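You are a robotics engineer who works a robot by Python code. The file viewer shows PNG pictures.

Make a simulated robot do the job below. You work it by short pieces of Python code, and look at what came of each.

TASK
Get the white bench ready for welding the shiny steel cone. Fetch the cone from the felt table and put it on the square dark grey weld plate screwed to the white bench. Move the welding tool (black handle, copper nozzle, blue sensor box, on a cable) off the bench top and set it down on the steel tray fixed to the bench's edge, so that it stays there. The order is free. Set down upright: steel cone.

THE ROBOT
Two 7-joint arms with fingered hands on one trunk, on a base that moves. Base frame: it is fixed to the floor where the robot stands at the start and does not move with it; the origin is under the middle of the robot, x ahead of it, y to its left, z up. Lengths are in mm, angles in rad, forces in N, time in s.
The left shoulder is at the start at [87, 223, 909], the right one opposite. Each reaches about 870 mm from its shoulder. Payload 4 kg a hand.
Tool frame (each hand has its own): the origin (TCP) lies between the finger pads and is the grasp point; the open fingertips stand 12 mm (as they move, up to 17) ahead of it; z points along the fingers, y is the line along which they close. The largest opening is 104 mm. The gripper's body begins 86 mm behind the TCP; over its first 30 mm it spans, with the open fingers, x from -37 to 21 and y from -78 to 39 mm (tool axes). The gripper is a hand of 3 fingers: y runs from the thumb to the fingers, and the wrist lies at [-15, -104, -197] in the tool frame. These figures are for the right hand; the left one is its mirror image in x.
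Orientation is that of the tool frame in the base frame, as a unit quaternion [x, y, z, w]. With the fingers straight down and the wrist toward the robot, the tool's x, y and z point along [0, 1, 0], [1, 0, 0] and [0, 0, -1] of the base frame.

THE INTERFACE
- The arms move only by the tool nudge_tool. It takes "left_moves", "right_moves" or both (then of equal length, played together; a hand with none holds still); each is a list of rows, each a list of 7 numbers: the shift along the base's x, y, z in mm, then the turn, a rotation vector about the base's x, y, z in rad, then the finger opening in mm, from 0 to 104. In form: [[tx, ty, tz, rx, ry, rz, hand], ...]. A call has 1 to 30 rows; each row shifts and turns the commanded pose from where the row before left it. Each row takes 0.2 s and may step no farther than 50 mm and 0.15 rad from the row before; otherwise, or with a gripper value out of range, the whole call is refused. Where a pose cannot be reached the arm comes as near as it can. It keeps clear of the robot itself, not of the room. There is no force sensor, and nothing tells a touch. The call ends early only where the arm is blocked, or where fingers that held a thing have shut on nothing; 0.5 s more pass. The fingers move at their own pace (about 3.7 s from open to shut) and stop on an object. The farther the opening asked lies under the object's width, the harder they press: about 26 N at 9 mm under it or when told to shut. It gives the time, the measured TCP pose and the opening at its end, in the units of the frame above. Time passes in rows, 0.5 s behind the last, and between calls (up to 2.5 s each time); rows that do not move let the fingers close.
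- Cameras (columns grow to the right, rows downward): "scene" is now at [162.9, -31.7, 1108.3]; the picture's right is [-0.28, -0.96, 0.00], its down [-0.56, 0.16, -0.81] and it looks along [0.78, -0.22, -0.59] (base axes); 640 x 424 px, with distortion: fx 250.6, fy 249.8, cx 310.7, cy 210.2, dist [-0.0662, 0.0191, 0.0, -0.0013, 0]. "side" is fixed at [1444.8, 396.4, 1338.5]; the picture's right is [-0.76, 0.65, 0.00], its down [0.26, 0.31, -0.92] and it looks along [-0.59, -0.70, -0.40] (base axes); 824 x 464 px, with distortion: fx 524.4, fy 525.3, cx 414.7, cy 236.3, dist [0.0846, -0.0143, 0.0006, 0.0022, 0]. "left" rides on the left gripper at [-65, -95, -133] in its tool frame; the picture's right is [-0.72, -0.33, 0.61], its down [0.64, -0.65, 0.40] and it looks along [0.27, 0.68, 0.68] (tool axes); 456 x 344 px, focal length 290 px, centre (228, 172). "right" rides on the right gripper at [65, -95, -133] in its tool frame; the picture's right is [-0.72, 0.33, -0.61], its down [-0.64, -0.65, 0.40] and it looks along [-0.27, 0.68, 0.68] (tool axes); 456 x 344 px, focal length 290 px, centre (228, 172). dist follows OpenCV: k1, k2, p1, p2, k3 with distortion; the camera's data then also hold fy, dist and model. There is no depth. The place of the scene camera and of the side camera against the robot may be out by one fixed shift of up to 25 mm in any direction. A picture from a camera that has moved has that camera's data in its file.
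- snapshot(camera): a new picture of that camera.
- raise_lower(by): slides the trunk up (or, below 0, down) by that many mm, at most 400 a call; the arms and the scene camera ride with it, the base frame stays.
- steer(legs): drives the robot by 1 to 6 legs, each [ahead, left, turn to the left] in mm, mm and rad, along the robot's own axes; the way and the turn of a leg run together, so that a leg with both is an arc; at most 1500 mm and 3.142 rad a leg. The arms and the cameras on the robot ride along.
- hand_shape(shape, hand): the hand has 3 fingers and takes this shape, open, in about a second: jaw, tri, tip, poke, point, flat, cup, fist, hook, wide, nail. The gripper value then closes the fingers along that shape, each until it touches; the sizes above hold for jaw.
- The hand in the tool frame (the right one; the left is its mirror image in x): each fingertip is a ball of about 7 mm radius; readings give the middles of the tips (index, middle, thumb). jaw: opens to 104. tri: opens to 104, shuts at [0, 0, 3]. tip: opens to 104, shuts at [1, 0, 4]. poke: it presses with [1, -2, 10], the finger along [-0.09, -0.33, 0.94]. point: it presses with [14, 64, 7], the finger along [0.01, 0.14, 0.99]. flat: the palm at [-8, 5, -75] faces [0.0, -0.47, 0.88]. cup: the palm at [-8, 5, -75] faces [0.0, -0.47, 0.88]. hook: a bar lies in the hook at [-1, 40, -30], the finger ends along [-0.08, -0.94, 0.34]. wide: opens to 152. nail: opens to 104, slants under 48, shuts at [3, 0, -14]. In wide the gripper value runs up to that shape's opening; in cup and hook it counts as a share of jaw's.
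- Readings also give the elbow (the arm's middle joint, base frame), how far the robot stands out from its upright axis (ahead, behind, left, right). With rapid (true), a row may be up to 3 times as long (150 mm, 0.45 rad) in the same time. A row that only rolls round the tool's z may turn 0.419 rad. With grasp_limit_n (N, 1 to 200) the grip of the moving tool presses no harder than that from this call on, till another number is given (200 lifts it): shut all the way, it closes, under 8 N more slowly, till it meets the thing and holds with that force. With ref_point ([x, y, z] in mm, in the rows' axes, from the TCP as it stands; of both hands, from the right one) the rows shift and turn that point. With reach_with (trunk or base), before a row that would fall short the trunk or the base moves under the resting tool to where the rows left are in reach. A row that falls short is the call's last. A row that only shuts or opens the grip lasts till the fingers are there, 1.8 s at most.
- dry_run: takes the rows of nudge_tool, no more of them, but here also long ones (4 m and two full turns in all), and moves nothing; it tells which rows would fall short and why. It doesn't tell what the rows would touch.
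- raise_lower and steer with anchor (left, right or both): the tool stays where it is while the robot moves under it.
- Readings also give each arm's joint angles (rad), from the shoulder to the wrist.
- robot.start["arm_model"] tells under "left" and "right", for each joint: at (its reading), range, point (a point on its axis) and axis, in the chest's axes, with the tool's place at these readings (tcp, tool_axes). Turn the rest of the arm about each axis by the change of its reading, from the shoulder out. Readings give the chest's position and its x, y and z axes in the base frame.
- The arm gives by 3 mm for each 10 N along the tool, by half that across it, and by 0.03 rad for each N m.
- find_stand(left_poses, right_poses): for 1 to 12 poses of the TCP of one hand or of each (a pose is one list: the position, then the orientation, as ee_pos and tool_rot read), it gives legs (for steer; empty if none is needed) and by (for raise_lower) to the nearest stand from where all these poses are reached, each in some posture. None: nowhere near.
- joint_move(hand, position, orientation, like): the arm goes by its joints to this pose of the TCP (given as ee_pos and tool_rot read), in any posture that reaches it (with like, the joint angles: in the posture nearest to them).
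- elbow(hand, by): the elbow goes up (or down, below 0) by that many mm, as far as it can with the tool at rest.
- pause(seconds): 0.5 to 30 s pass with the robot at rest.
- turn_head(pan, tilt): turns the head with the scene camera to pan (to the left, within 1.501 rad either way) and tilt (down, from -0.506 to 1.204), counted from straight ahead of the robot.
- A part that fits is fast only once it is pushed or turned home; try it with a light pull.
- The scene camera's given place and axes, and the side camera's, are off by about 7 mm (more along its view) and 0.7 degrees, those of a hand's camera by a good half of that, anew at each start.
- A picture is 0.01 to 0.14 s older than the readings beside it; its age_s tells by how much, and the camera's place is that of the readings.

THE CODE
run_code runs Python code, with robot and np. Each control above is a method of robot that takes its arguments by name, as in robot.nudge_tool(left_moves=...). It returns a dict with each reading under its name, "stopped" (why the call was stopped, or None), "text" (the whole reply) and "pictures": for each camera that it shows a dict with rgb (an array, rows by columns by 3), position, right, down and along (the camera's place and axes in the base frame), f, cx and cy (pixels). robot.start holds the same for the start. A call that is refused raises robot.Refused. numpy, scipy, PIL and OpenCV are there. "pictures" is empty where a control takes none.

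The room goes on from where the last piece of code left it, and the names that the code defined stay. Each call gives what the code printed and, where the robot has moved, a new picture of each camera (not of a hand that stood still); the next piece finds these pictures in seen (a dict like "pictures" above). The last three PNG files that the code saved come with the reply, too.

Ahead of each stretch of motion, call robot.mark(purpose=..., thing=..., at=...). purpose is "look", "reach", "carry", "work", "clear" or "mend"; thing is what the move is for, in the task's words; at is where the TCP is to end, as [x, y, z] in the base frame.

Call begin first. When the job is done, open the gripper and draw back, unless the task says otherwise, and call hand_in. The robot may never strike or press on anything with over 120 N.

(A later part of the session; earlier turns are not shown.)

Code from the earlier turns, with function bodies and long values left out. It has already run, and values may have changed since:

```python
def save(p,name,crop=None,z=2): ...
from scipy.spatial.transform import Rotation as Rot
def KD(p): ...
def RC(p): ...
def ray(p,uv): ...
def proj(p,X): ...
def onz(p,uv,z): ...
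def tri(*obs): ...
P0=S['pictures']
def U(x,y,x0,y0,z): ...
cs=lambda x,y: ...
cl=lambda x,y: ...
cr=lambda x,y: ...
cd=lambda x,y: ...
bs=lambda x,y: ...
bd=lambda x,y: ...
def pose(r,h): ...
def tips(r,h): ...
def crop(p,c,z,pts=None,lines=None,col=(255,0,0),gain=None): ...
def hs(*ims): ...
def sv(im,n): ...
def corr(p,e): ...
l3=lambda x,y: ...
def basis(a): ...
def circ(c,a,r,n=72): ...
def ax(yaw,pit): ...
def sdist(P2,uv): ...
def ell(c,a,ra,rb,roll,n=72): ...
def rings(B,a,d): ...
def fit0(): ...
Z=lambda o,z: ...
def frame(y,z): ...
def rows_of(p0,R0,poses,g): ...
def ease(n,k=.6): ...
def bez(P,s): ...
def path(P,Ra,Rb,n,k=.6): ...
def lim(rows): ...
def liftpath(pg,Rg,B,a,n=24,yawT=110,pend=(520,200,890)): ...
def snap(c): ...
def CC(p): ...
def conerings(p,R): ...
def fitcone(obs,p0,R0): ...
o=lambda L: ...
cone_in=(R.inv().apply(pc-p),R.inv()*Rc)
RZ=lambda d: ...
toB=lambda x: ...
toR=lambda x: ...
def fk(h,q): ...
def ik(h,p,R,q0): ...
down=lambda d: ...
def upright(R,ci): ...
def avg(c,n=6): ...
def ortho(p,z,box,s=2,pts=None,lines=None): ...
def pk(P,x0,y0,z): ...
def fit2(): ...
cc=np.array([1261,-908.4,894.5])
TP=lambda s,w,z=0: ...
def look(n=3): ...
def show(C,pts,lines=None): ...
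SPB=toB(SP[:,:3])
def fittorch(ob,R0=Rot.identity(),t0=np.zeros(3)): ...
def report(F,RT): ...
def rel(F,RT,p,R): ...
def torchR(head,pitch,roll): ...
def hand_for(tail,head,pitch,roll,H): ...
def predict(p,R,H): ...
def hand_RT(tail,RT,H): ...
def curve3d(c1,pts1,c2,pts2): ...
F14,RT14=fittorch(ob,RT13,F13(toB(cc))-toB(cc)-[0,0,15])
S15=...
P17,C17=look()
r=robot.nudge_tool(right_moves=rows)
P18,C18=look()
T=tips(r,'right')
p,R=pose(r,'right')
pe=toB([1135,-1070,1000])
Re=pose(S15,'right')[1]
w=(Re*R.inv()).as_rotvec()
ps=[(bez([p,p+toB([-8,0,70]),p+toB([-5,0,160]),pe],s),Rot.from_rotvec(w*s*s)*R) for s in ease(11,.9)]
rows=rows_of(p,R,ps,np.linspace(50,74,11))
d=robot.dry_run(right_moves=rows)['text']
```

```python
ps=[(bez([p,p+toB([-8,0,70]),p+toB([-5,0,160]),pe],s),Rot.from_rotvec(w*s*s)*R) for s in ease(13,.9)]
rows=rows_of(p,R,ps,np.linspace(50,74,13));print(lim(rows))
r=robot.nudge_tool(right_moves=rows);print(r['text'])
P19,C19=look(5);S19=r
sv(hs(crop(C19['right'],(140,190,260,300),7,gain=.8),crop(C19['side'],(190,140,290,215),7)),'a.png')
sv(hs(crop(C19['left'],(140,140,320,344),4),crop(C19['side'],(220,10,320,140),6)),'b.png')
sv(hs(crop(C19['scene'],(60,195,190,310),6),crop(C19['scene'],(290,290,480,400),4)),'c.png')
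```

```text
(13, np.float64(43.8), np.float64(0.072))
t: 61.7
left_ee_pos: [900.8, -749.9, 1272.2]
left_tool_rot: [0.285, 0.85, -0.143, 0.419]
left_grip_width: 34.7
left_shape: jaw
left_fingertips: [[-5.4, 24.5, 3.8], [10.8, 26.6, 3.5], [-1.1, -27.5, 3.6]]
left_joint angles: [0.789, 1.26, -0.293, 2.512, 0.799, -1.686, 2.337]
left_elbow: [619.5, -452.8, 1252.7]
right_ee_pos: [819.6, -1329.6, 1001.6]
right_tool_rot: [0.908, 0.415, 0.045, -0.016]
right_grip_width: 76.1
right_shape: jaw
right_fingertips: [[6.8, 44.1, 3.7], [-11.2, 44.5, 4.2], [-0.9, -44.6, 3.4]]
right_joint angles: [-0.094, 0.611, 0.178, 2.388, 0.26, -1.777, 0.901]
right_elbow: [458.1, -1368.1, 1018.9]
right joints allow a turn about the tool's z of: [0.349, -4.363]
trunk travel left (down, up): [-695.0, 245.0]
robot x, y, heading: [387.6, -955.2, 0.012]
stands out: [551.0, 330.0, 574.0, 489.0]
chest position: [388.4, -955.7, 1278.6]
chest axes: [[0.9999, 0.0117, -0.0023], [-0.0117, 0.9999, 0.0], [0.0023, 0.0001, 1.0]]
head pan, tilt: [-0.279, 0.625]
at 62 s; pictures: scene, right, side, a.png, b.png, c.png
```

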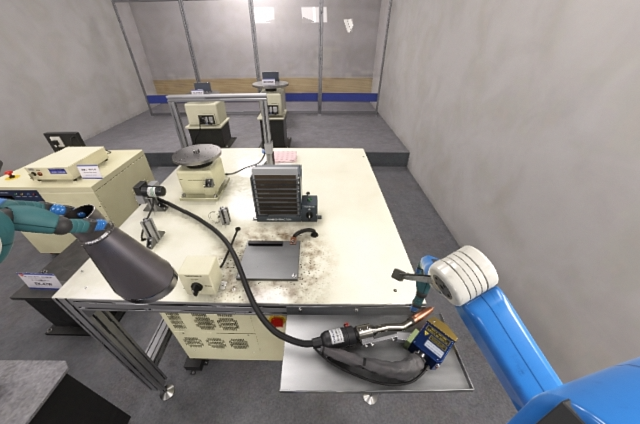

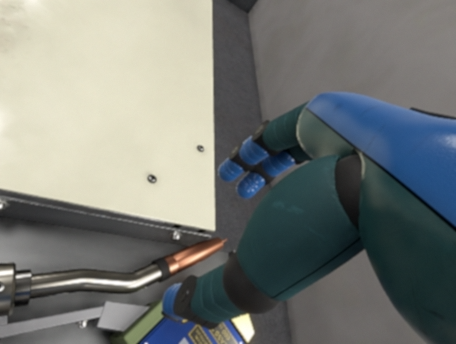

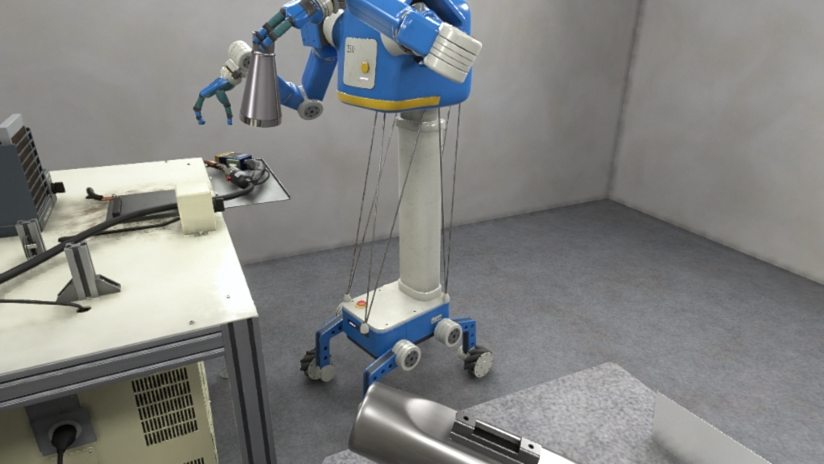

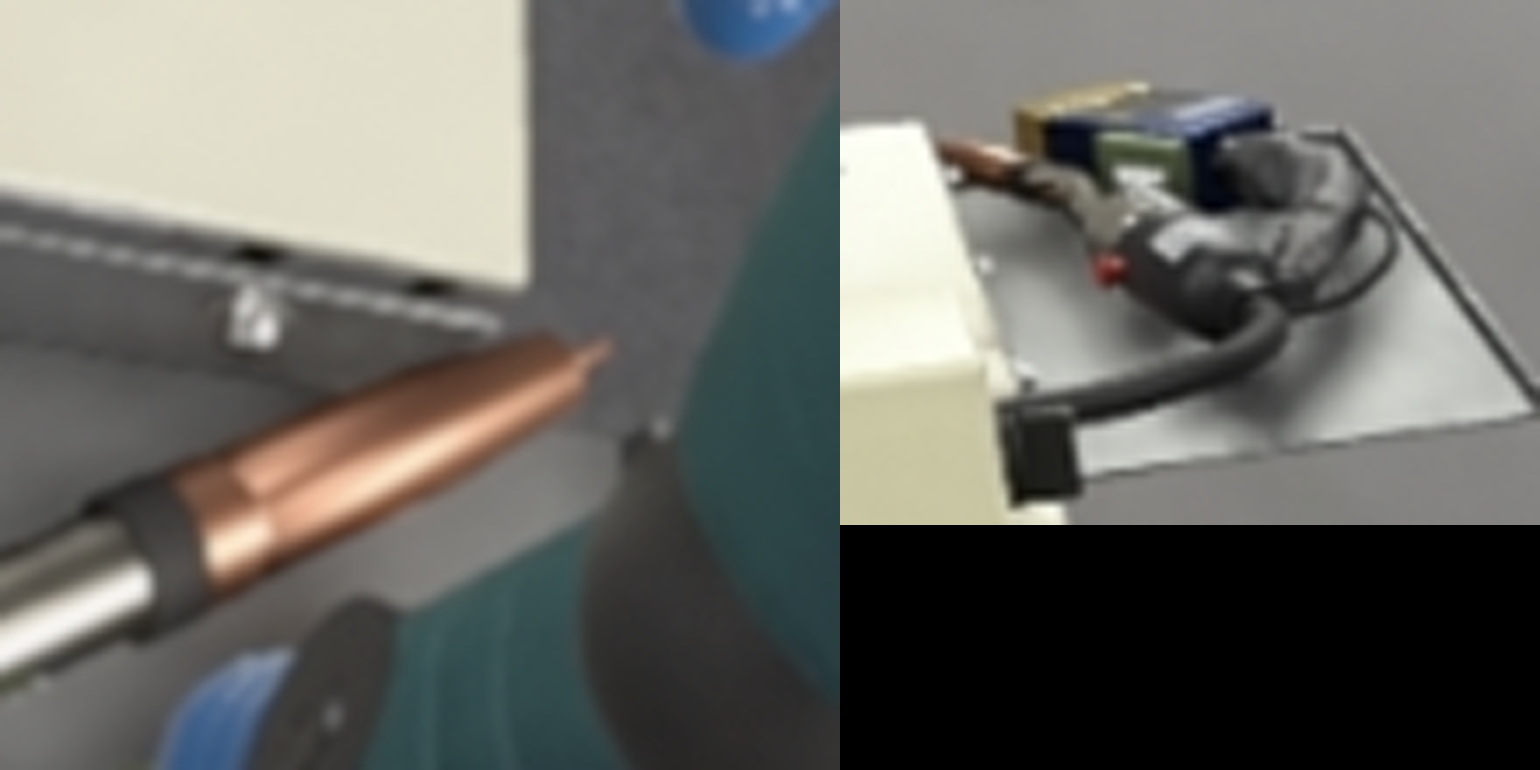

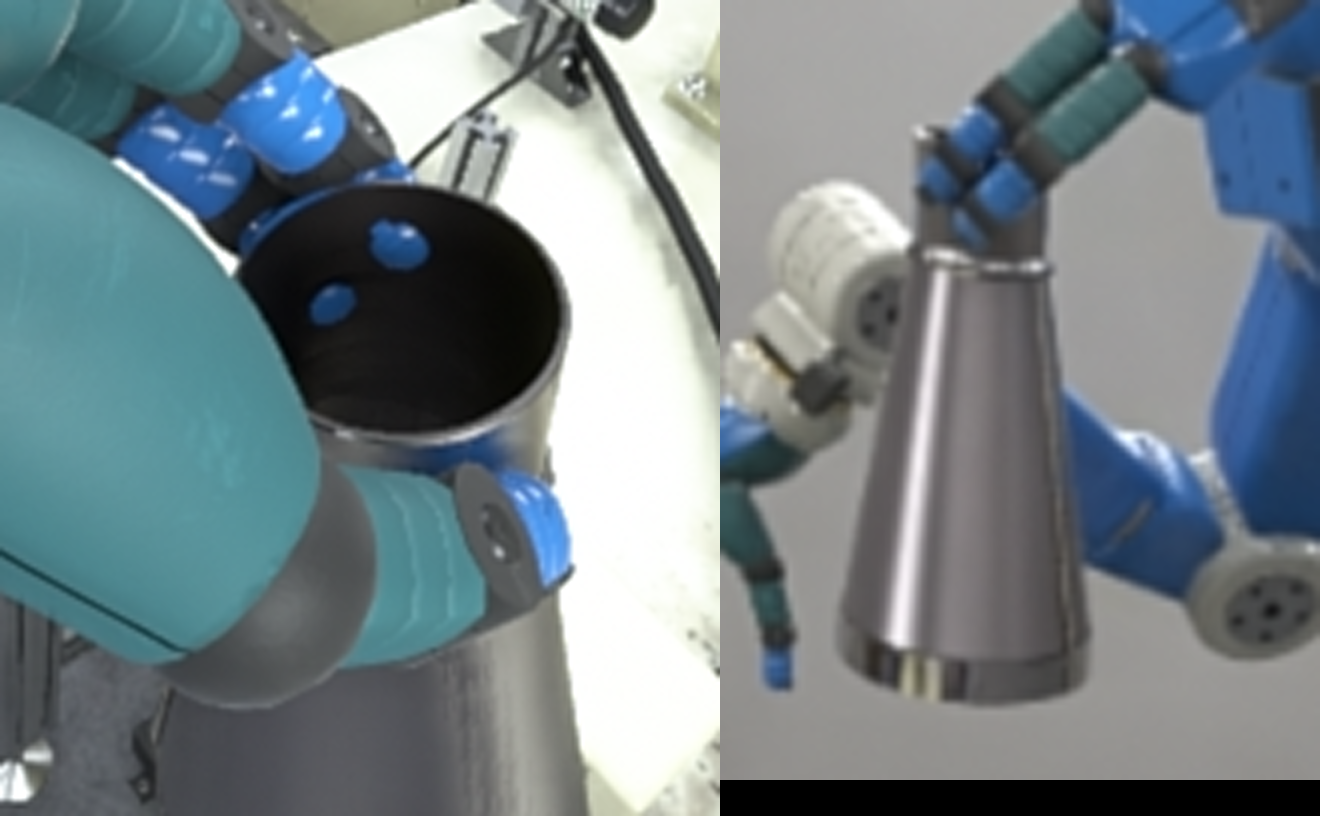

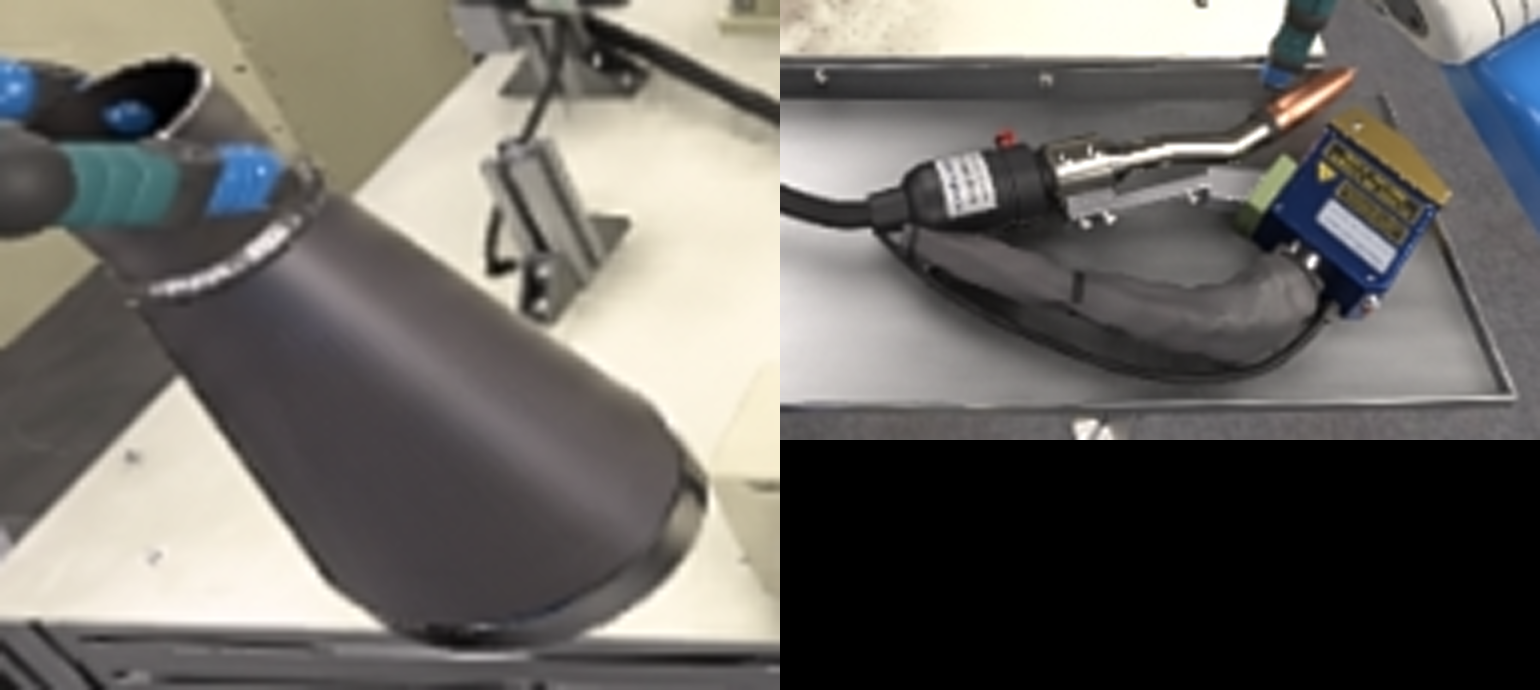

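```python
r_,d_,s_=pk(C19['right'],140,190,7),pk(C19['side'],190,140,7),pk(C19['scene'],290,290,4)
ob=[('noz',r_(574,358),1),('b3',(C19['right'],(83,324)),1.5),('brW',(C19['right'],(97,329)),1.5),('noz',d_(945-840,150),.8),('btn',d_(1102-840,269),.7),('tail',d_(1262-840,309),1),
('noz',s_(1347-780,76),.7),('btn',s_(1004-780,133),.7),('tail',s_(872-780,211),1),('b1',s_(1087-780,222),.7),('b2',s_(1111-780,217),.7)]
F19,RT19=fittorch(ob,RT14,F14(toB(cc))-toB(cc));report(F19,RT19);print(toR(F19(SPB)).round().tolist())
for n,ob in {'corner':[r_(530,294),d_(925-840,122),s_(1326-780,57)],'tip':[r_(574,358),d_(945-840,150),s_(1347-780,76)]}.items():
    X,e=tri(*ob);print(n,toR(X),e)
o_,dd=ray(*r_(502,326));o_,dd=toR(o_),toR(dd);print('flange end',o_+dd*(1189-o_[0])/dd[0])
c1,c2,c3=C19['left'],C19['side'],C19['scene'];o=lambda L:[(x-720,y) for x,y in L]
obs=[(c1,(140,140,4),2.5,(3,),[(400,183),(510,213),(571,315),(520,412),(400,446),(320,428),(280,215)]),
(c2,(220,10,6),.5,(1,2),o([(903,300),(872,450),(843,590),(1053,300),(1069,450),(1086,590)])),
(c2,(220,10,6),.5,(0,),o([(838,655),(880,686),(940,700),(1000,704),(1060,697),(1088,675)])),
(c2,(220,10,6),.7,(1,),o([(870,641),(940,656),(1000,660),(1060,654)])),
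(c2,(220,10,6),.7,(2,),o([(950,265),(1010,272)])),
(c3,(60,195,6),1,(1,2),[(380,215),(520,315),(630,393),(180,372),(250,470),(320,570)]),
(c3,(60,195,6),1,(1,),[(677,470),(660,535),(600,590),(520,620),(440,624)]),
(c3,(60,195,6),1,(0,),[(710,500),(685,570),(620,620),(530,645)]),
(c3,(60,195,6),1,(3,),[(212,80),(185,55),(120,68),(175,130)])]
pl,Rl=pose(r,'left')
pc,Rc=fitcone(obs,pl+Rl.apply(cone_in[0]),Rl*cone_in[1])
print(pc,Rc.apply([0,0,1]),np.degrees(np.arccos(Rc.apply([0,0,1])[2])))
ci=(Rl.inv().apply(pc-pl),Rl.inv()*Rc);print(ci[0],Rc.inv().apply(tips(r,'left')-pc),'long axis room',toR(Rc.apply([0,1,0])))
g=conerings(pc,Rc)
sv(hs(crop(c3,(60,195,190,310),6,None,g),crop(c2,(220,10,320,140),6,None,g)),'a.png')
sv(ortho(C19['scene'],882,(1180,1560,-880,-480),2.5),'b.png')
```

```text
[-0.1  1.5  1.  -0.1  0.1  0.1 -1.5  0.1  0.1 -0.2 -0.1 -0.1 -0.  -0.9  0.2  0.4 -0.5  0.2 -0.9 -0.  -0.9  0.1]
heading -77.7 pitch -1.6 roll -3.9
low [849. 847. 833. 833. 832. 836. 844. 853. 846. 841. 827. 823. 824. 830. 835. 836. 839. 846. 840. 840. 842. 844. 847. 850. 853. 825. 868. 819. 861. 819. 862.
 824. 867.]
[  994. -1211.   819.] [1191. -821.  879.]
[[1089.0, -830.0, 858.0], [1093.0, -847.0, 857.0], [1097.0, -869.0, 856.0], [1103.0, -896.0, 856.0], [1110.0, -925.0, 855.0], [1118.0, -964.0, 854.0], [1131.0, -1023.0, 852.0], [1140.0, -921.0, 857.0], [1187.0, -1174.0, 850.0], [1153.0, -1108.0, 851.0], [1045.0, -1089.0, 844.0], [1029.0, -1057.0, 844.0], [1024.0, -1024.0, 845.0], [1029.0, -988.0, 847.0], [1043.0, -958.0, 849.0], [1057.0, -919.0, 852.0], [1068.0, -882.0, 854.0], [1074.0, -856.0, 856.0], [1016.0, -1078.0, 843.0], [1002.0, -1045.0, 843.0], [997.0, -1006.0, 845.0], [1003.0, -961.0, 847.0], [1018.0, -915.0, 850.0], [1044.0, -872.0, 853.0], [1069.0, -838.0, 856.0], [1097.0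, -1078.0, 826.0], [1095.0, -1080.0, 869.0], [1028.0, -1132.0, 820.0], [1025.0, -1134.0, 862.0], [1090.0, -1209.0, 820.0], [1087.0, -1210.0, 863.0], [1151.0, -1169.0, 825.0], [1148.0, -1171.0, 868.0]]
corner [ 1189.84  -1153.934   869.925] [0.5, 1.0, 1.3]
tip [ 1184.883 -1172.567   852.123] [3.0, 2.2, 0.8]
flange end [ 1189.    -1155.449   858.138]
[ 1.   0.9 -0.3 -0.7 -0.4 -0.1  1.3  0.3  0.3  0.3  1.7  0.2 -0.6  1.3 -0.1 -0.9 -0.9  0.1 -0.2  1.4  0.  -0.1  0.5 -0.2 -0.6  0.9 -0.  -0.7  1.8  1.5  1.5
 -0.1  1.4  1.5  0.7 -0.1  0.9  1.6  0.8 -0.5  1.9  0.  -0.5  1.8]
[ 916.127 -772.567 1105.551] [-0.097  0.148  0.984] 10.202777477033818
[116.601  -8.08  121.9  ] [[ 11.067  22.091 171.122]
 [ -0.667  25.974 160.437]
 [  2.664 -29.092 165.446]] long axis room [ 0.293  0.953 -0.075]
at 62 s; pictures: a.png, b.png
```

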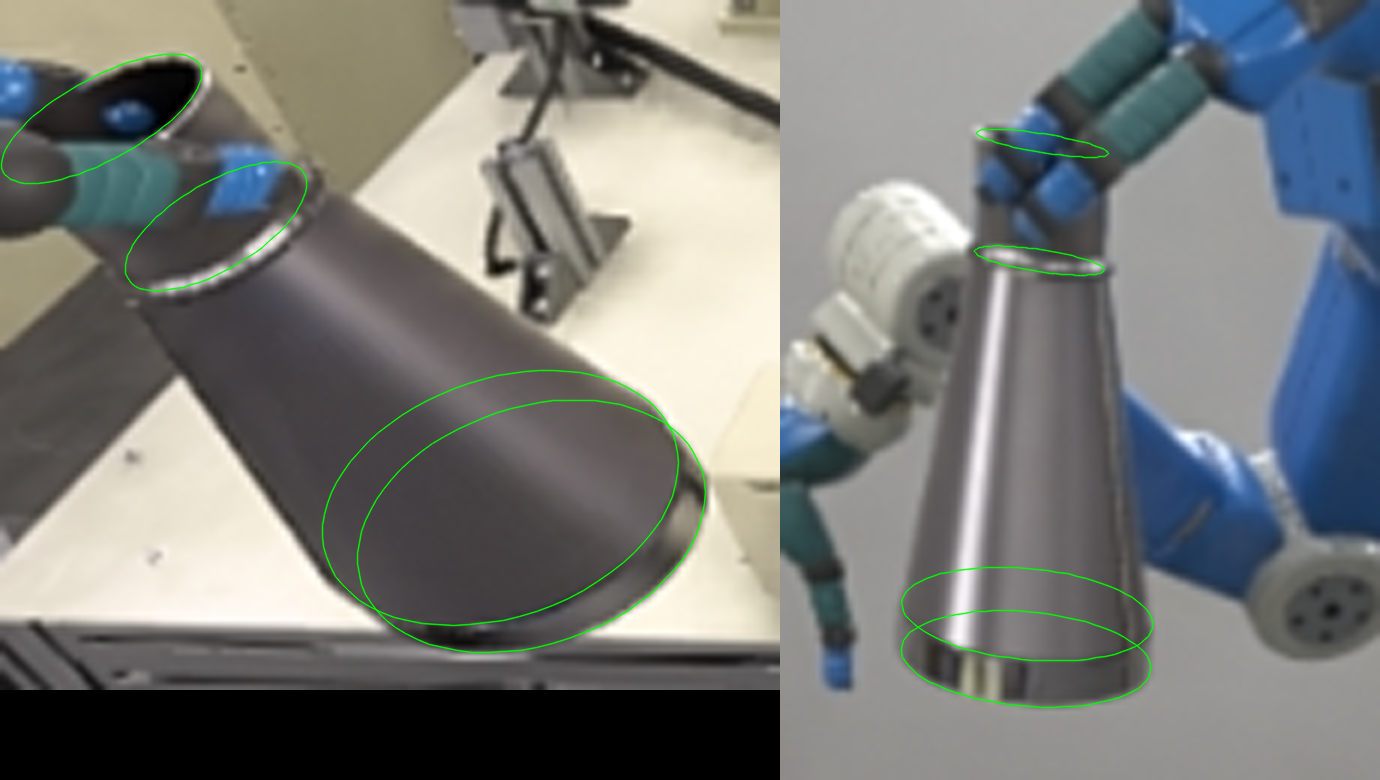

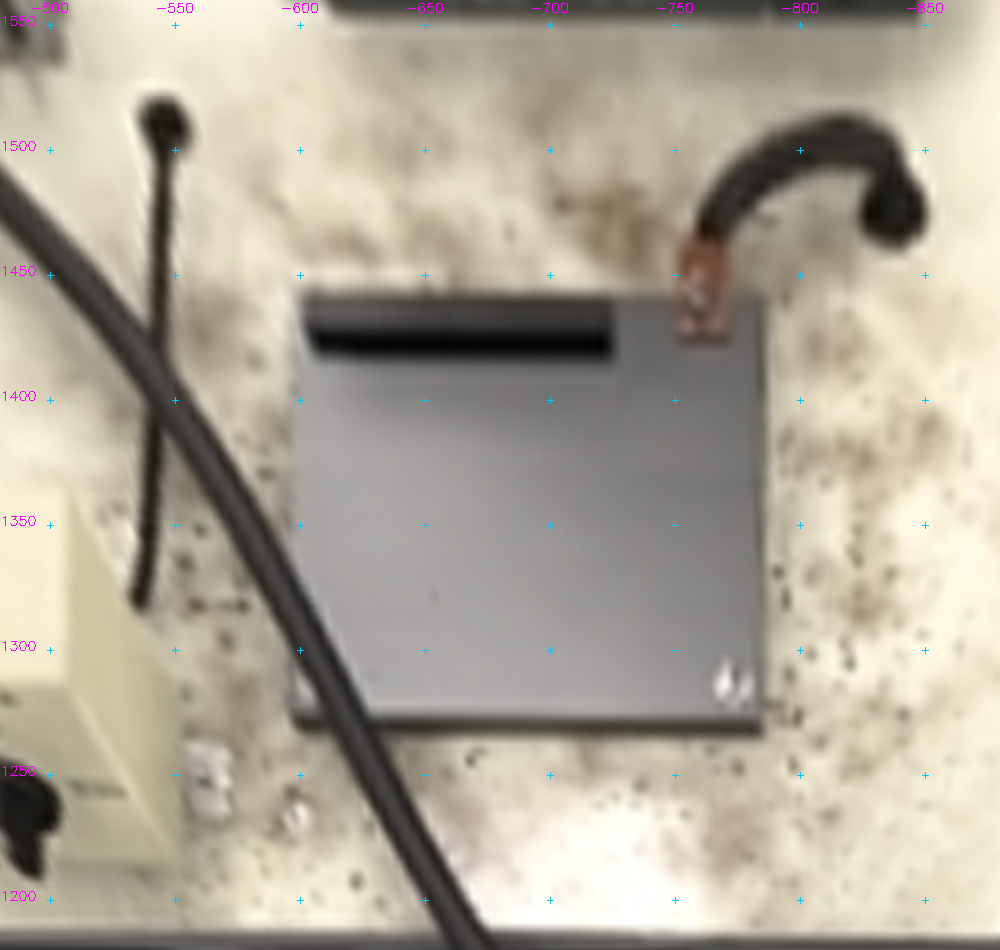

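```python
Rf=RZ(-8)*upright(Rl,ci);tgt=toB([1349,-695,882.0])
pf=tgt-Rf.apply(ci[0]);ph=pf+[0,0,18]
w=(Rf*Rl.inv()).as_rotvec();sm=lambda t:(lambda t:3*t*t-2*t**3)(np.clip(t,0,1))
ps=[(bez([pl,(pl+ph)/2+[0,0,95],ph+[0,0,150],ph+[0,0,50],ph],s),Rot.from_rotvec(w*sm(s/.8))*Rl) for s in ease(17,.85)]
for q,RR in ps[::2]: print(toR(q+RR.apply(ci[0])).round())
rows=rows_of(pl,Rl,ps,0);print(lim(rows))
d=robot.dry_run(left_moves=rows+[[0,0,-20,0,0,0,0],[*map(float,-120*Rf.apply([0,0,1])),0,0,0,80]])['text'];print(d)
if d.startswith('every row'):
    robot.mark(purpose="carry",thing="steel cone",at=pf.tolist())
    r=robot.nudge_tool(left_moves=rows,grasp_limit_n=200);print(r['text'])
    P20,C20=look();S20=r
    pl,Rl=pose(r,'left');g=conerings(pl+Rl.apply(ci[0]),Rl*ci[1])
    sv(hs(crop(C20['scene'],(210,170,320,290),7),crop(C20['side'],(90,100,190,230),7)),'a.png')
    sv(hs(crop(C20['scene'],(210,170,320,290),7,None,g),crop(C20['side'],(90,100,190,230),7,None,g)),'b.png')
    sv(hs(crop(C20['left'],(140,140,320,344),4,None,g)),'c.png')
```

```text
[1095. -516. 1105.]
[1139. -548. 1101.]
[1202. -593. 1087.]
[1265. -637. 1060.]
[1312. -670. 1020.]
[1337. -687.  976.]
[1347. -694.  937.]
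[1349. -695.  911.]
[1349. -695.  900.]
(17, np.float64(45.2), np.float64(0.035))
every row is in reach
left fingertips at the last pose, as now bent (base frame): [[1086.0, -955.0, 1138.0], [1079.0, -944.0, 1128.0], [1046.0, -988.0, 1133.0]]
t: 66.3
left_ee_pos: [1125.2, -1021.9, 1067.7]
left_tool_rot: [0.367, 0.854, -0.118, 0.348]
left_grip_width: 34.8
left_shape: jaw
left_fingertips: [[-5.4, 24.5, 3.8], [10.8, 26.6, 3.5], [-0.8, -27.8, 3.2]]
left_joint angles: [1.201, 0.318, -1.077, 1.307, 0.25, -1.293, 2.26]
left_elbow: [775.6, -719.9, 1187.0]
right_ee_pos: [819.4, -1330.2, 999.4]
right_tool_rot: [0.908, 0.415, 0.045, -0.014]
right_grip_width: 76.1
right_shape: jaw
right_fingertips: [[6.8, 44.1, 3.7], [-11.2, 44.5, 4.2], [-0.9, -44.6, 3.4]]
right_joint angles: [-0.094, 0.611, 0.173, 2.391, 0.255, -1.778, 0.904]
right_elbow: [456.8, -1366.8, 1020.2]
left joints allow a turn about the tool's z of: [2.967, -1.396]
trunk travel left (down, up): [-695.0, 245.0]
robot x, y, heading: [387.6, -955.2, 0.012]
stands out: [774.0, 330.0, 303.0, 490.0]
chest position: [388.6, -957.5, 1279.7]
chest axes: [[0.9999, 0.0117, -0.0031], [-0.0117, 0.9999, 0.0015], [0.0032, -0.0014, 1.0]]
head pan, tilt: [-0.279, 0.625]
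at 66 s; pictures: scene, left, side, a.png, b.png, c.png
```

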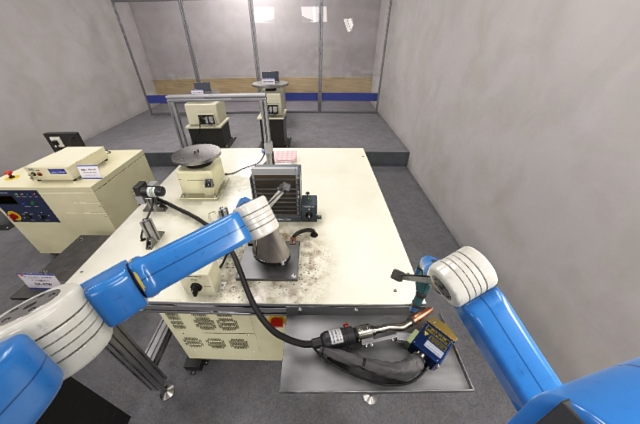

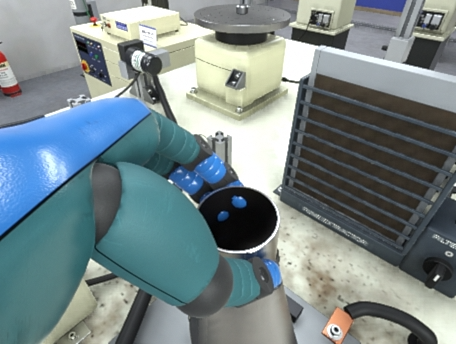

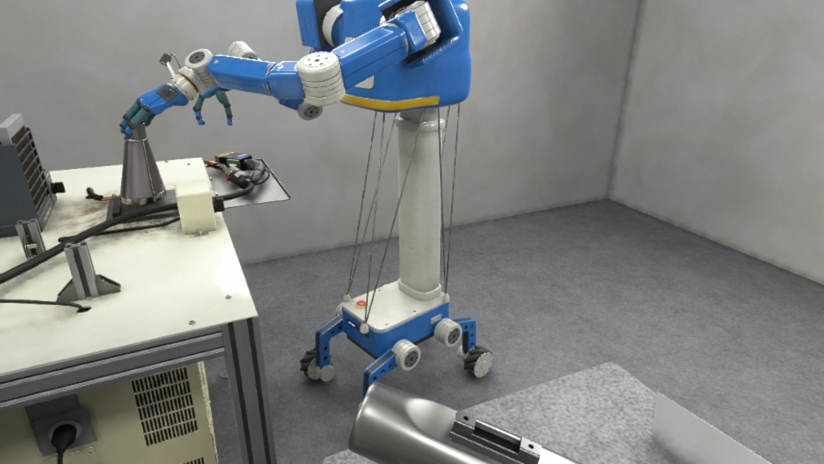

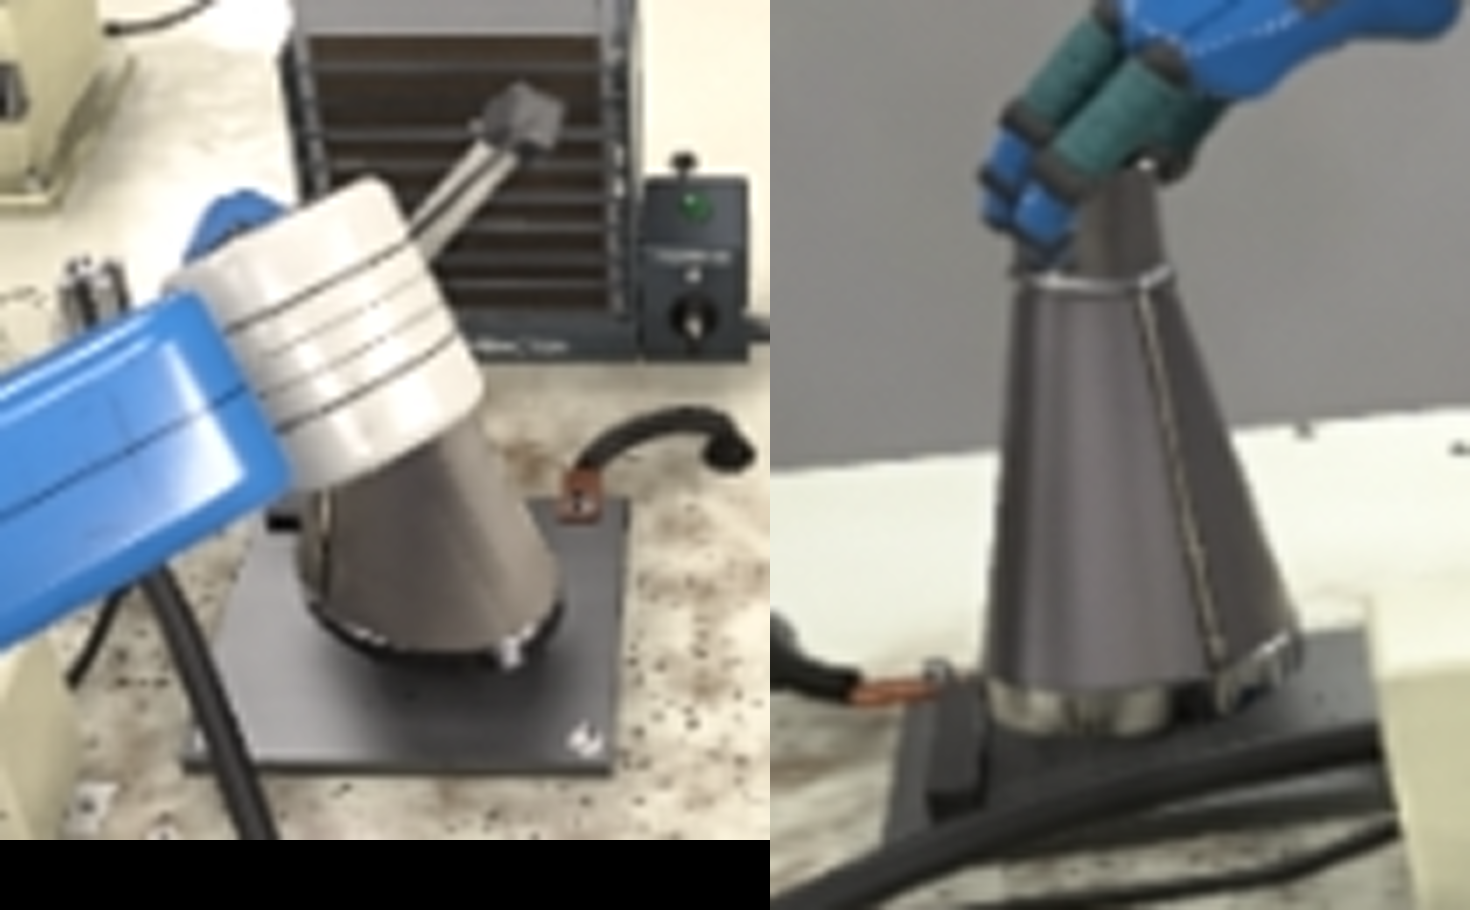

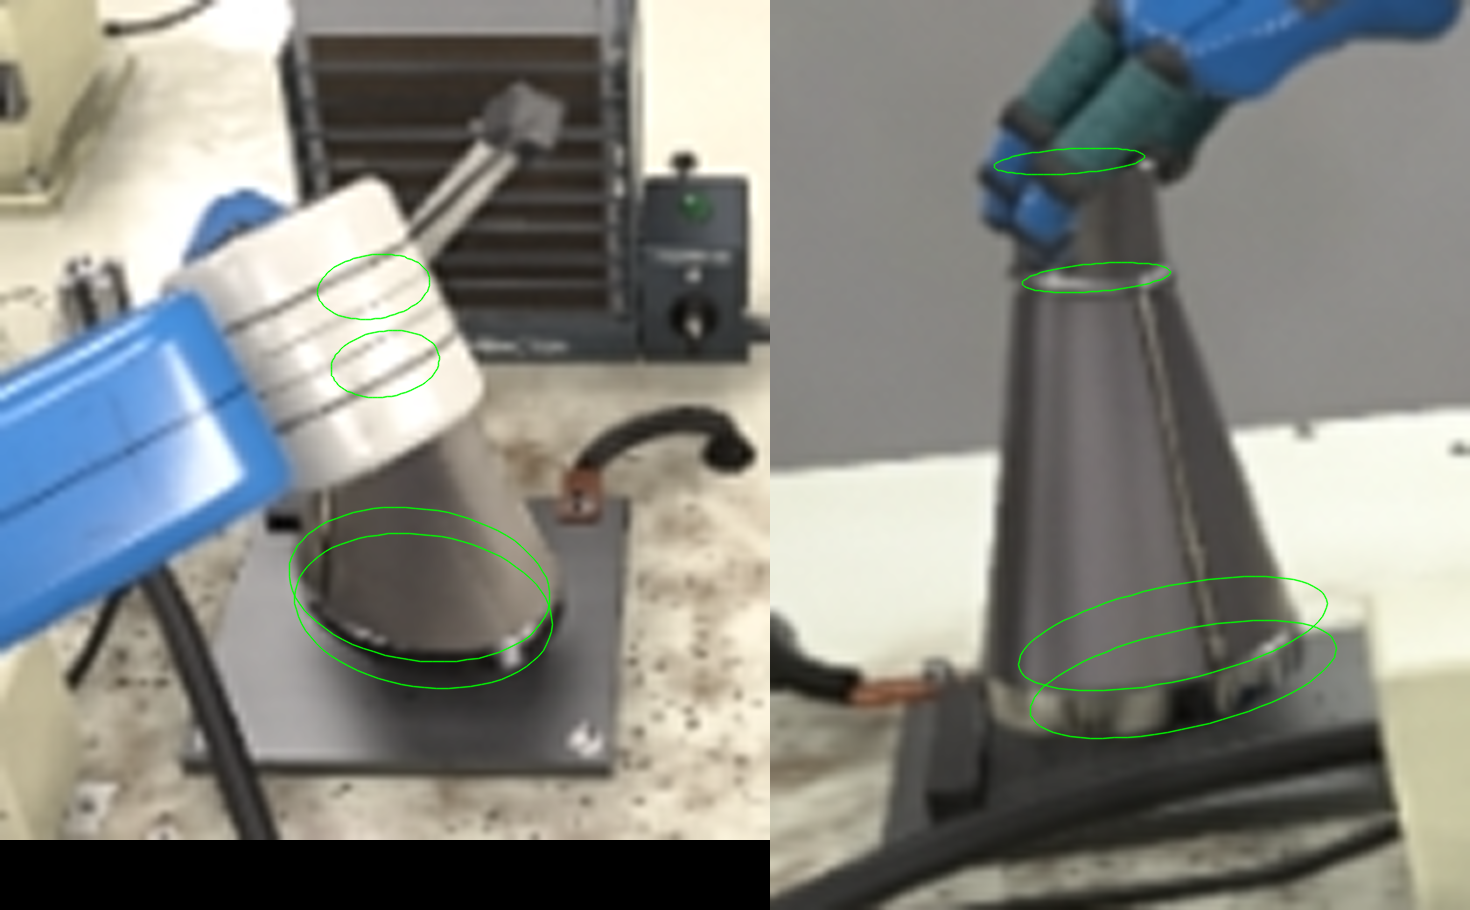

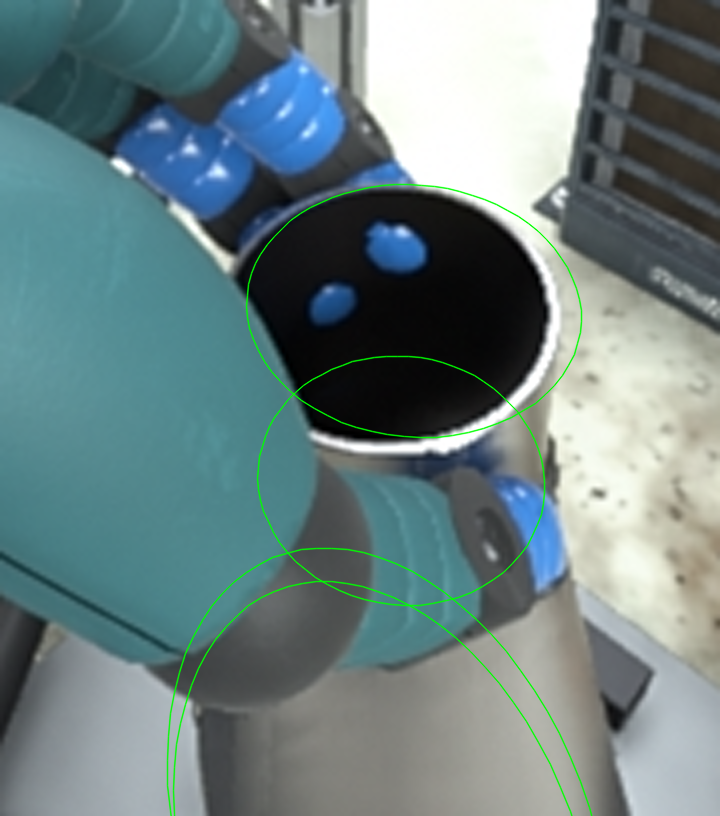

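```python
c1,c2,c3=C20['left'],C20['side'],C20['scene'];o=lambda L:[(x-770,y) for x,y in L]
obs=[(c1,(140,140,4),3,(3,),[(400,184),(505,214),(562,318),(515,418),(395,454),(320,440),(280,213)]),
(c2,(90,100,7),.5,(1,2),o([(1013,310),(998,470),(985,650),(1182,310),(1240,470),(1290,598)])),
(c2,(90,100,7),.5,(0,),o([(992,715),(1040,735),(1100,737),(1160,728),(1230,710),(1300,665)])),
(c2,(90,100,7),.7,(1,),o([(1020,686),(1100,688),(1170,680),(1260,650)])),
(c2,(90,100,7),.7,(2,),o([(1060,290),(1130,287),(1168,272)])),
(c2,(90,100,7),.7,(2,3),o([(1156,190),(1163,240)])),
(c3,(210,170,7),.6,(1,2),[(490,445),(550,555),(297,540)]),
(c3,(210,170,7),.6,(1,),[(310,600),(370,640),(440,653),(520,637),(560,590)]),
(c3,(210,170,7),.8,(0,),[(380,668),(450,678),(515,668)])]
pc,Rc=fitcone(obs,pl+Rl.apply(ci[0]),Rl*ci[1])
print(toR(pc),toR(Rc.apply([0,0,1])),np.degrees(np.arccos(Rc.apply([0,0,1])[2])))
ci=(Rl.inv().apply(pc-pl),Rl.inv()*Rc);print(ci[0],Rc.inv().apply(tips(r,'left')-pc))
g=conerings(pc,Rc);print(toR(g[0]).min(0),toR(g[0]).max(0))
Rf=upright(Rl,ci);pf=toB([1349,-695,881.0])-Rf.apply(ci[0]);print(toR(pl),toR(pf))
```

```text
[ 0.2  0.  -0.6  0.1  0.1  0.3  0.9  0.7  0.6 -0.6  0.2 -0.8 -0.6  0.5  0.2 -0.  -0.7 -0.7 -0.3  0.4 -0.2 -0.  -0.2 -0.3 -0.6  0.5 -0.  -0.   0.1  0.4  0.4
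  1.1  1.2  1.   1.2  1.5  1.3  0.9  1.3]
[1361.564 -695.933  899.102] [-0.074  0.016  0.997] 4.337867132814235
[108.638  -4.014 129.272] [[ 12.129  22.307 170.048]
 [ -0.363  25.956 160.17 ]
 [  3.047 -29.251 166.048]]
[1312.708 -757.018  895.607] [1410.421 -634.847  902.597]
[1351.347 -695.856 1067.7  ] [1351.281 -697.596 1049.872]
at 66 s; pictures: none, as the robot has not moved
```

```python
w=(Rf*Rl.inv()).as_rotvec()*1.1
ps=[(pl+(pf-pl)*s,Rot.from_rotvec(w*k)*Rl) for s,k in zip((.15,.38,.6,.78,.91,1),(.25,.6,.9,1,1,1))]
rows=rows_of(pl,Rl,ps,0)
robot.mark(purpose="carry",thing="steel cone",at=pf.tolist())
r=robot.nudge_tool(left_moves=rows);print(r['text'])
P21,C21=look();S21=r
pl,Rl=pose(r,'left');print(toR(pl));g=conerings(toB([1349,-695,882.0]),Rf*ci[1])
sv(hs(crop(C21['scene'],(210,170,320,290),7),crop(C21['side'],(90,100,190,230),7)),'a.png')
sv(hs(crop(C21['scene'],(210,170,320,290),7,None,g),crop(C21['side'],(90,100,190,230),7,None,g)),'b.png')
```

```text
t: 68.1
left_ee_pos: [1123.3, -1023.7, 1051.7]
left_tool_rot: [0.368, 0.869, -0.115, 0.31]
left_grip_width: 34.8
left_shape: jaw
left_fingertips: [[-5.4, 24.5, 3.8], [10.8, 26.6, 3.5], [-0.8, -27.8, 3.2]]
left_joint angles: [1.225, 0.29, -1.093, 1.237, 0.325, -1.3, 2.21]
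left_elbow: [778.6, -730.0, 1192.0]
right_ee_pos: [819.2, -1330.3, 999.5]
right_tool_rot: [0.908, 0.415, 0.045, -0.014]
right_grip_width: 76.1
right_shape: jaw
right_fingertips: [[6.8, 44.1, 3.7], [-11.2, 44.5, 4.2], [-0.9, -44.6, 3.4]]
right_joint angles: [-0.094, 0.611, 0.171, 2.391, 0.253, -1.778, 0.904]
right_elbow: [456.8, -1366.8, 1020.2]
left joints allow a turn about the tool's z of: [2.793, -1.047]
trunk travel left (down, up): [-695.0, 245.0]
robot x, y, heading: [387.6, -955.2, 0.012]
stands out: [774.0, 330.0, 303.0, 490.0]
chest position: [388.2, -957.8, 1279.9]
chest axes: [[0.9999, 0.0117, -0.0028], [-0.0116, 0.9999, 0.0017], [0.0028, -0.0017, 1.0]]
head pan, tilt: [-0.279, 0.625]
[1349.978 -698.087 1051.7  ]
at 68 s; pictures: scene, left, side, a.png, b.png
```

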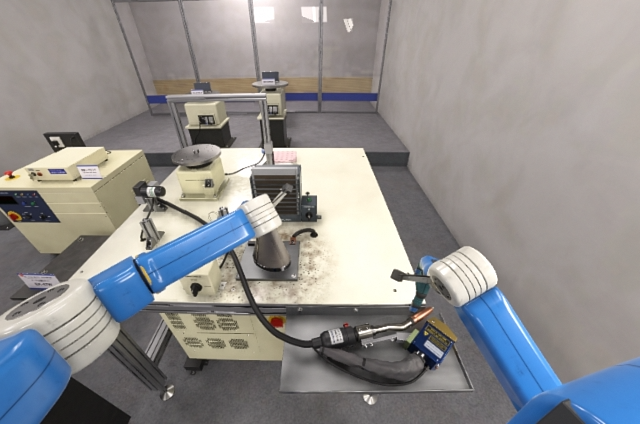

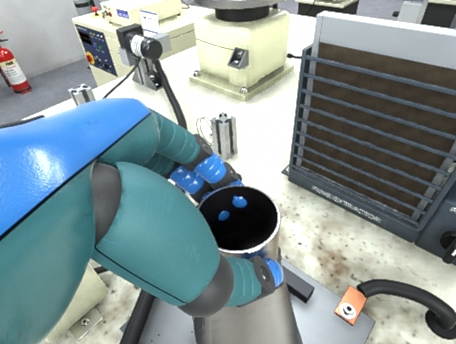

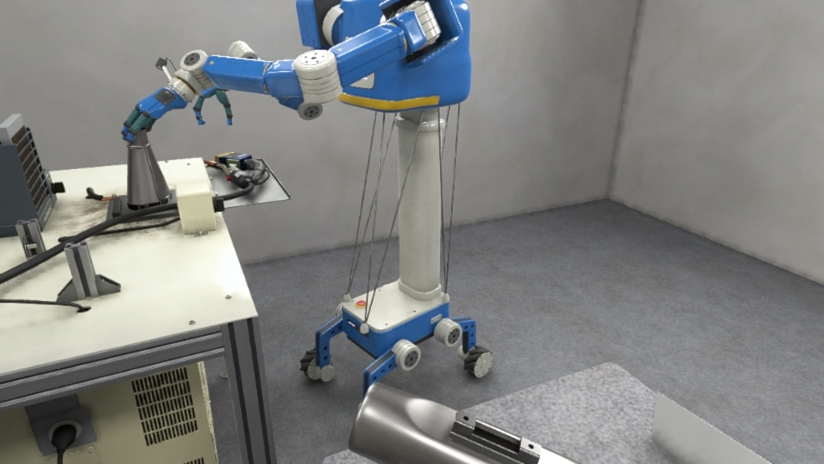

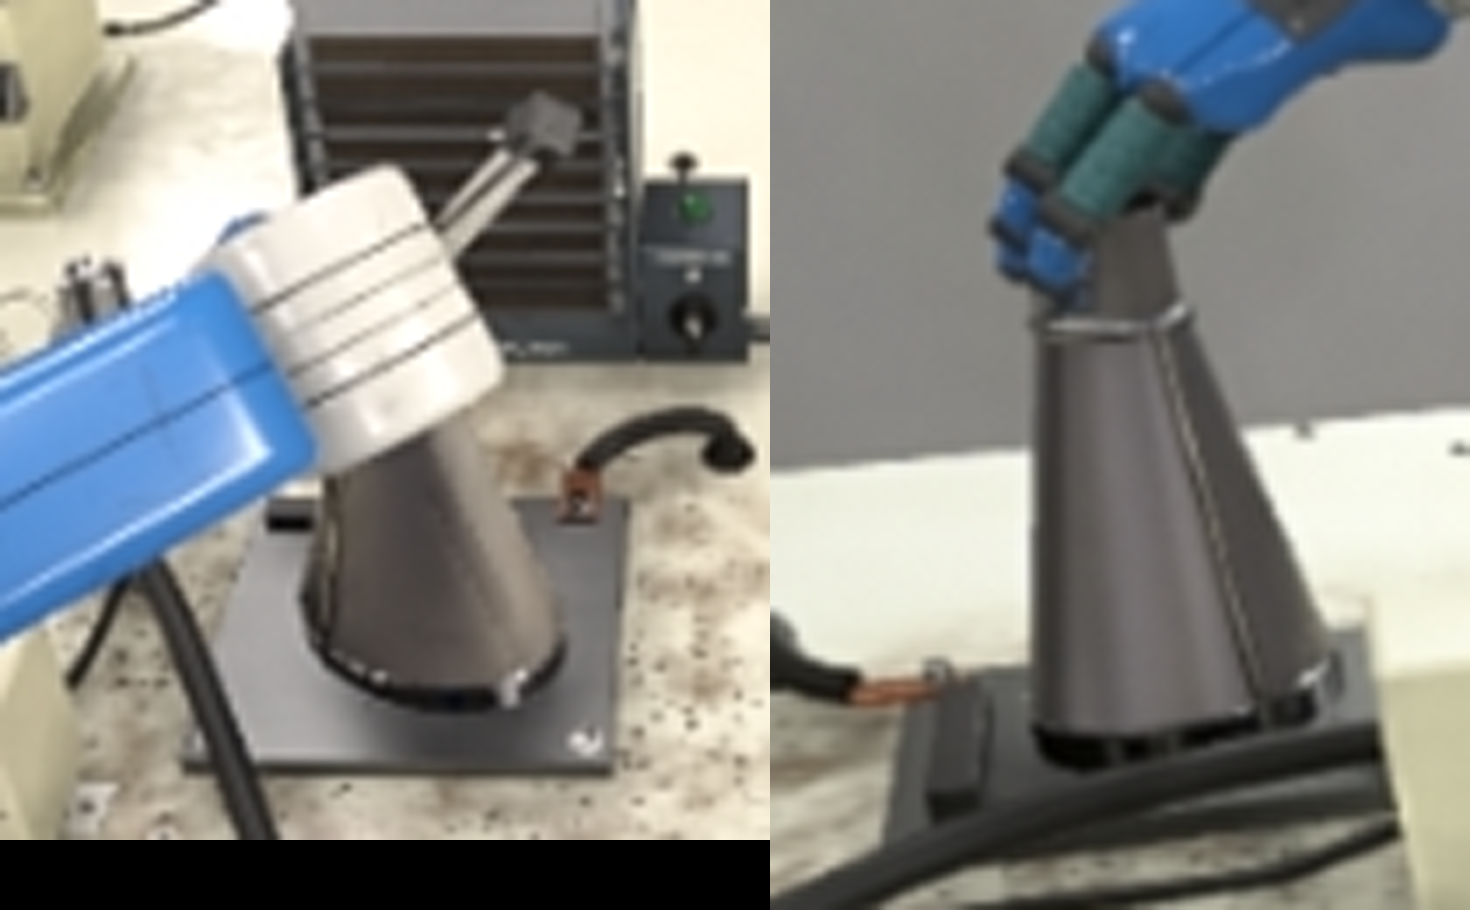

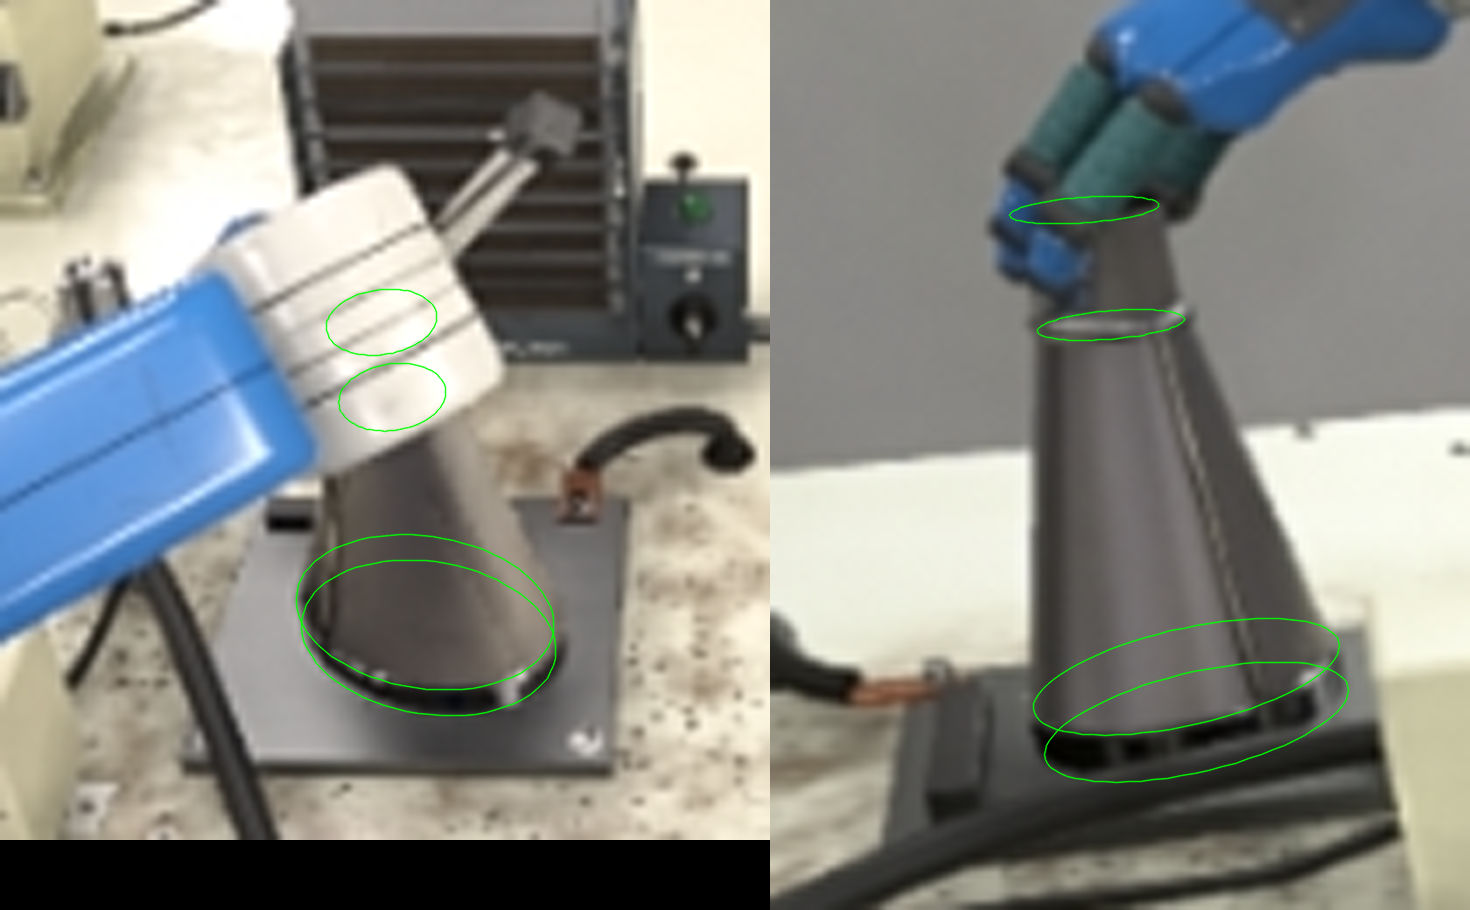

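```python
zt_=Rl.apply([0,0,1]);pe=pl-150*zt_+toB([-40,90,10])
ps=path([pl,pl-110*zt_,pe],Rl,Rl,9,.9)
rows=[[0,0,-1,0,0,0,36],[0,0,0,0,0,0,78]]+rows_of(pl,Rl,ps,np.linspace(80,100,9));print(lim(rows))
d=robot.dry_run(left_moves=rows)['text'];print(d)
if d.startswith('every row'):
    robot.mark(purpose="clear",thing="steel cone",at=pe.tolist())
    r=robot.nudge_tool(left_moves=rows);print(r['text'])
    P22,C22=look(5);S22=r
    g=conerings(toB([1350,-698,882.0]),Rf*ci[1])
    sv(hs(crop(C22['scene'],(210,170,320,290),7,None,g),crop(C22['side'],(90,100,190,230),7,None,g)),'a.png')
    sv(hs(crop(C19['right'],(140,190,260,300),6,gain=.8),crop(C22['right'],(140,190,260,300),6,gain=.8)),'b.png')
    sv(np.vstack([crop(P0['side'],(330,340,824,464),3),crop(P22['side'],(330,340,824,464),3)]),'c.png')
```

```text
(11, np.float64(35.6), np.float64(0.0))
every row is in reach
left fingertips at the last pose, as now bent (base frame): [[1063.0, -850.0, 1178.0], [1055.0, -838.0, 1168.0], [1022.0, -882.0, 1173.0]]
t: 72.0
left_ee_pos: [1041.0, -862.5, 1176.7]
left_tool_rot: [0.368, 0.869, -0.115, 0.309]
left_grip_width: 100.1
left_shape: jaw
left_fingertips: [[-5.6, 55.3, 3.1], [10.5, 57.7, 4.1], [0.1, -57.9, 1.8]]
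left_joint angles: [1.131, 0.843, -0.857, 1.943, 0.579, -1.555, 2.112]
left_elbow: [736.4, -558.3, 1238.1]
right_ee_pos: [818.9, -1329.7, 999.9]
right_tool_rot: [0.908, 0.415, 0.045, -0.014]
right_grip_width: 76.1
right_shape: jaw
right_fingertips: [[6.8, 44.1, 3.7], [-11.2, 44.5, 4.2], [-0.9, -44.6, 3.4]]
right_joint angles: [-0.094, 0.611, 0.173, 2.388, 0.255, -1.777, 0.904]
right_elbow: [459.7, -1369.2, 1020.5]
left joints allow a turn about the tool's z of: [6.283, -1.222]
trunk travel left (down, up): [-695.0, 245.0]
robot x, y, heading: [387.6, -955.2, 0.012]
stands out: [714.0, 330.0, 463.0, 489.0]
chest position: [388.5, -956.7, 1279.7]
chest axes: [[0.9999, 0.0117, -0.0021], [-0.0117, 0.9999, 0.0006], [0.0021, -0.0006, 1.0]]
head pan, tilt: [-0.279, 0.625]
at 72 s; pictures: scene, left, side, a.png, b.png, c.png
```

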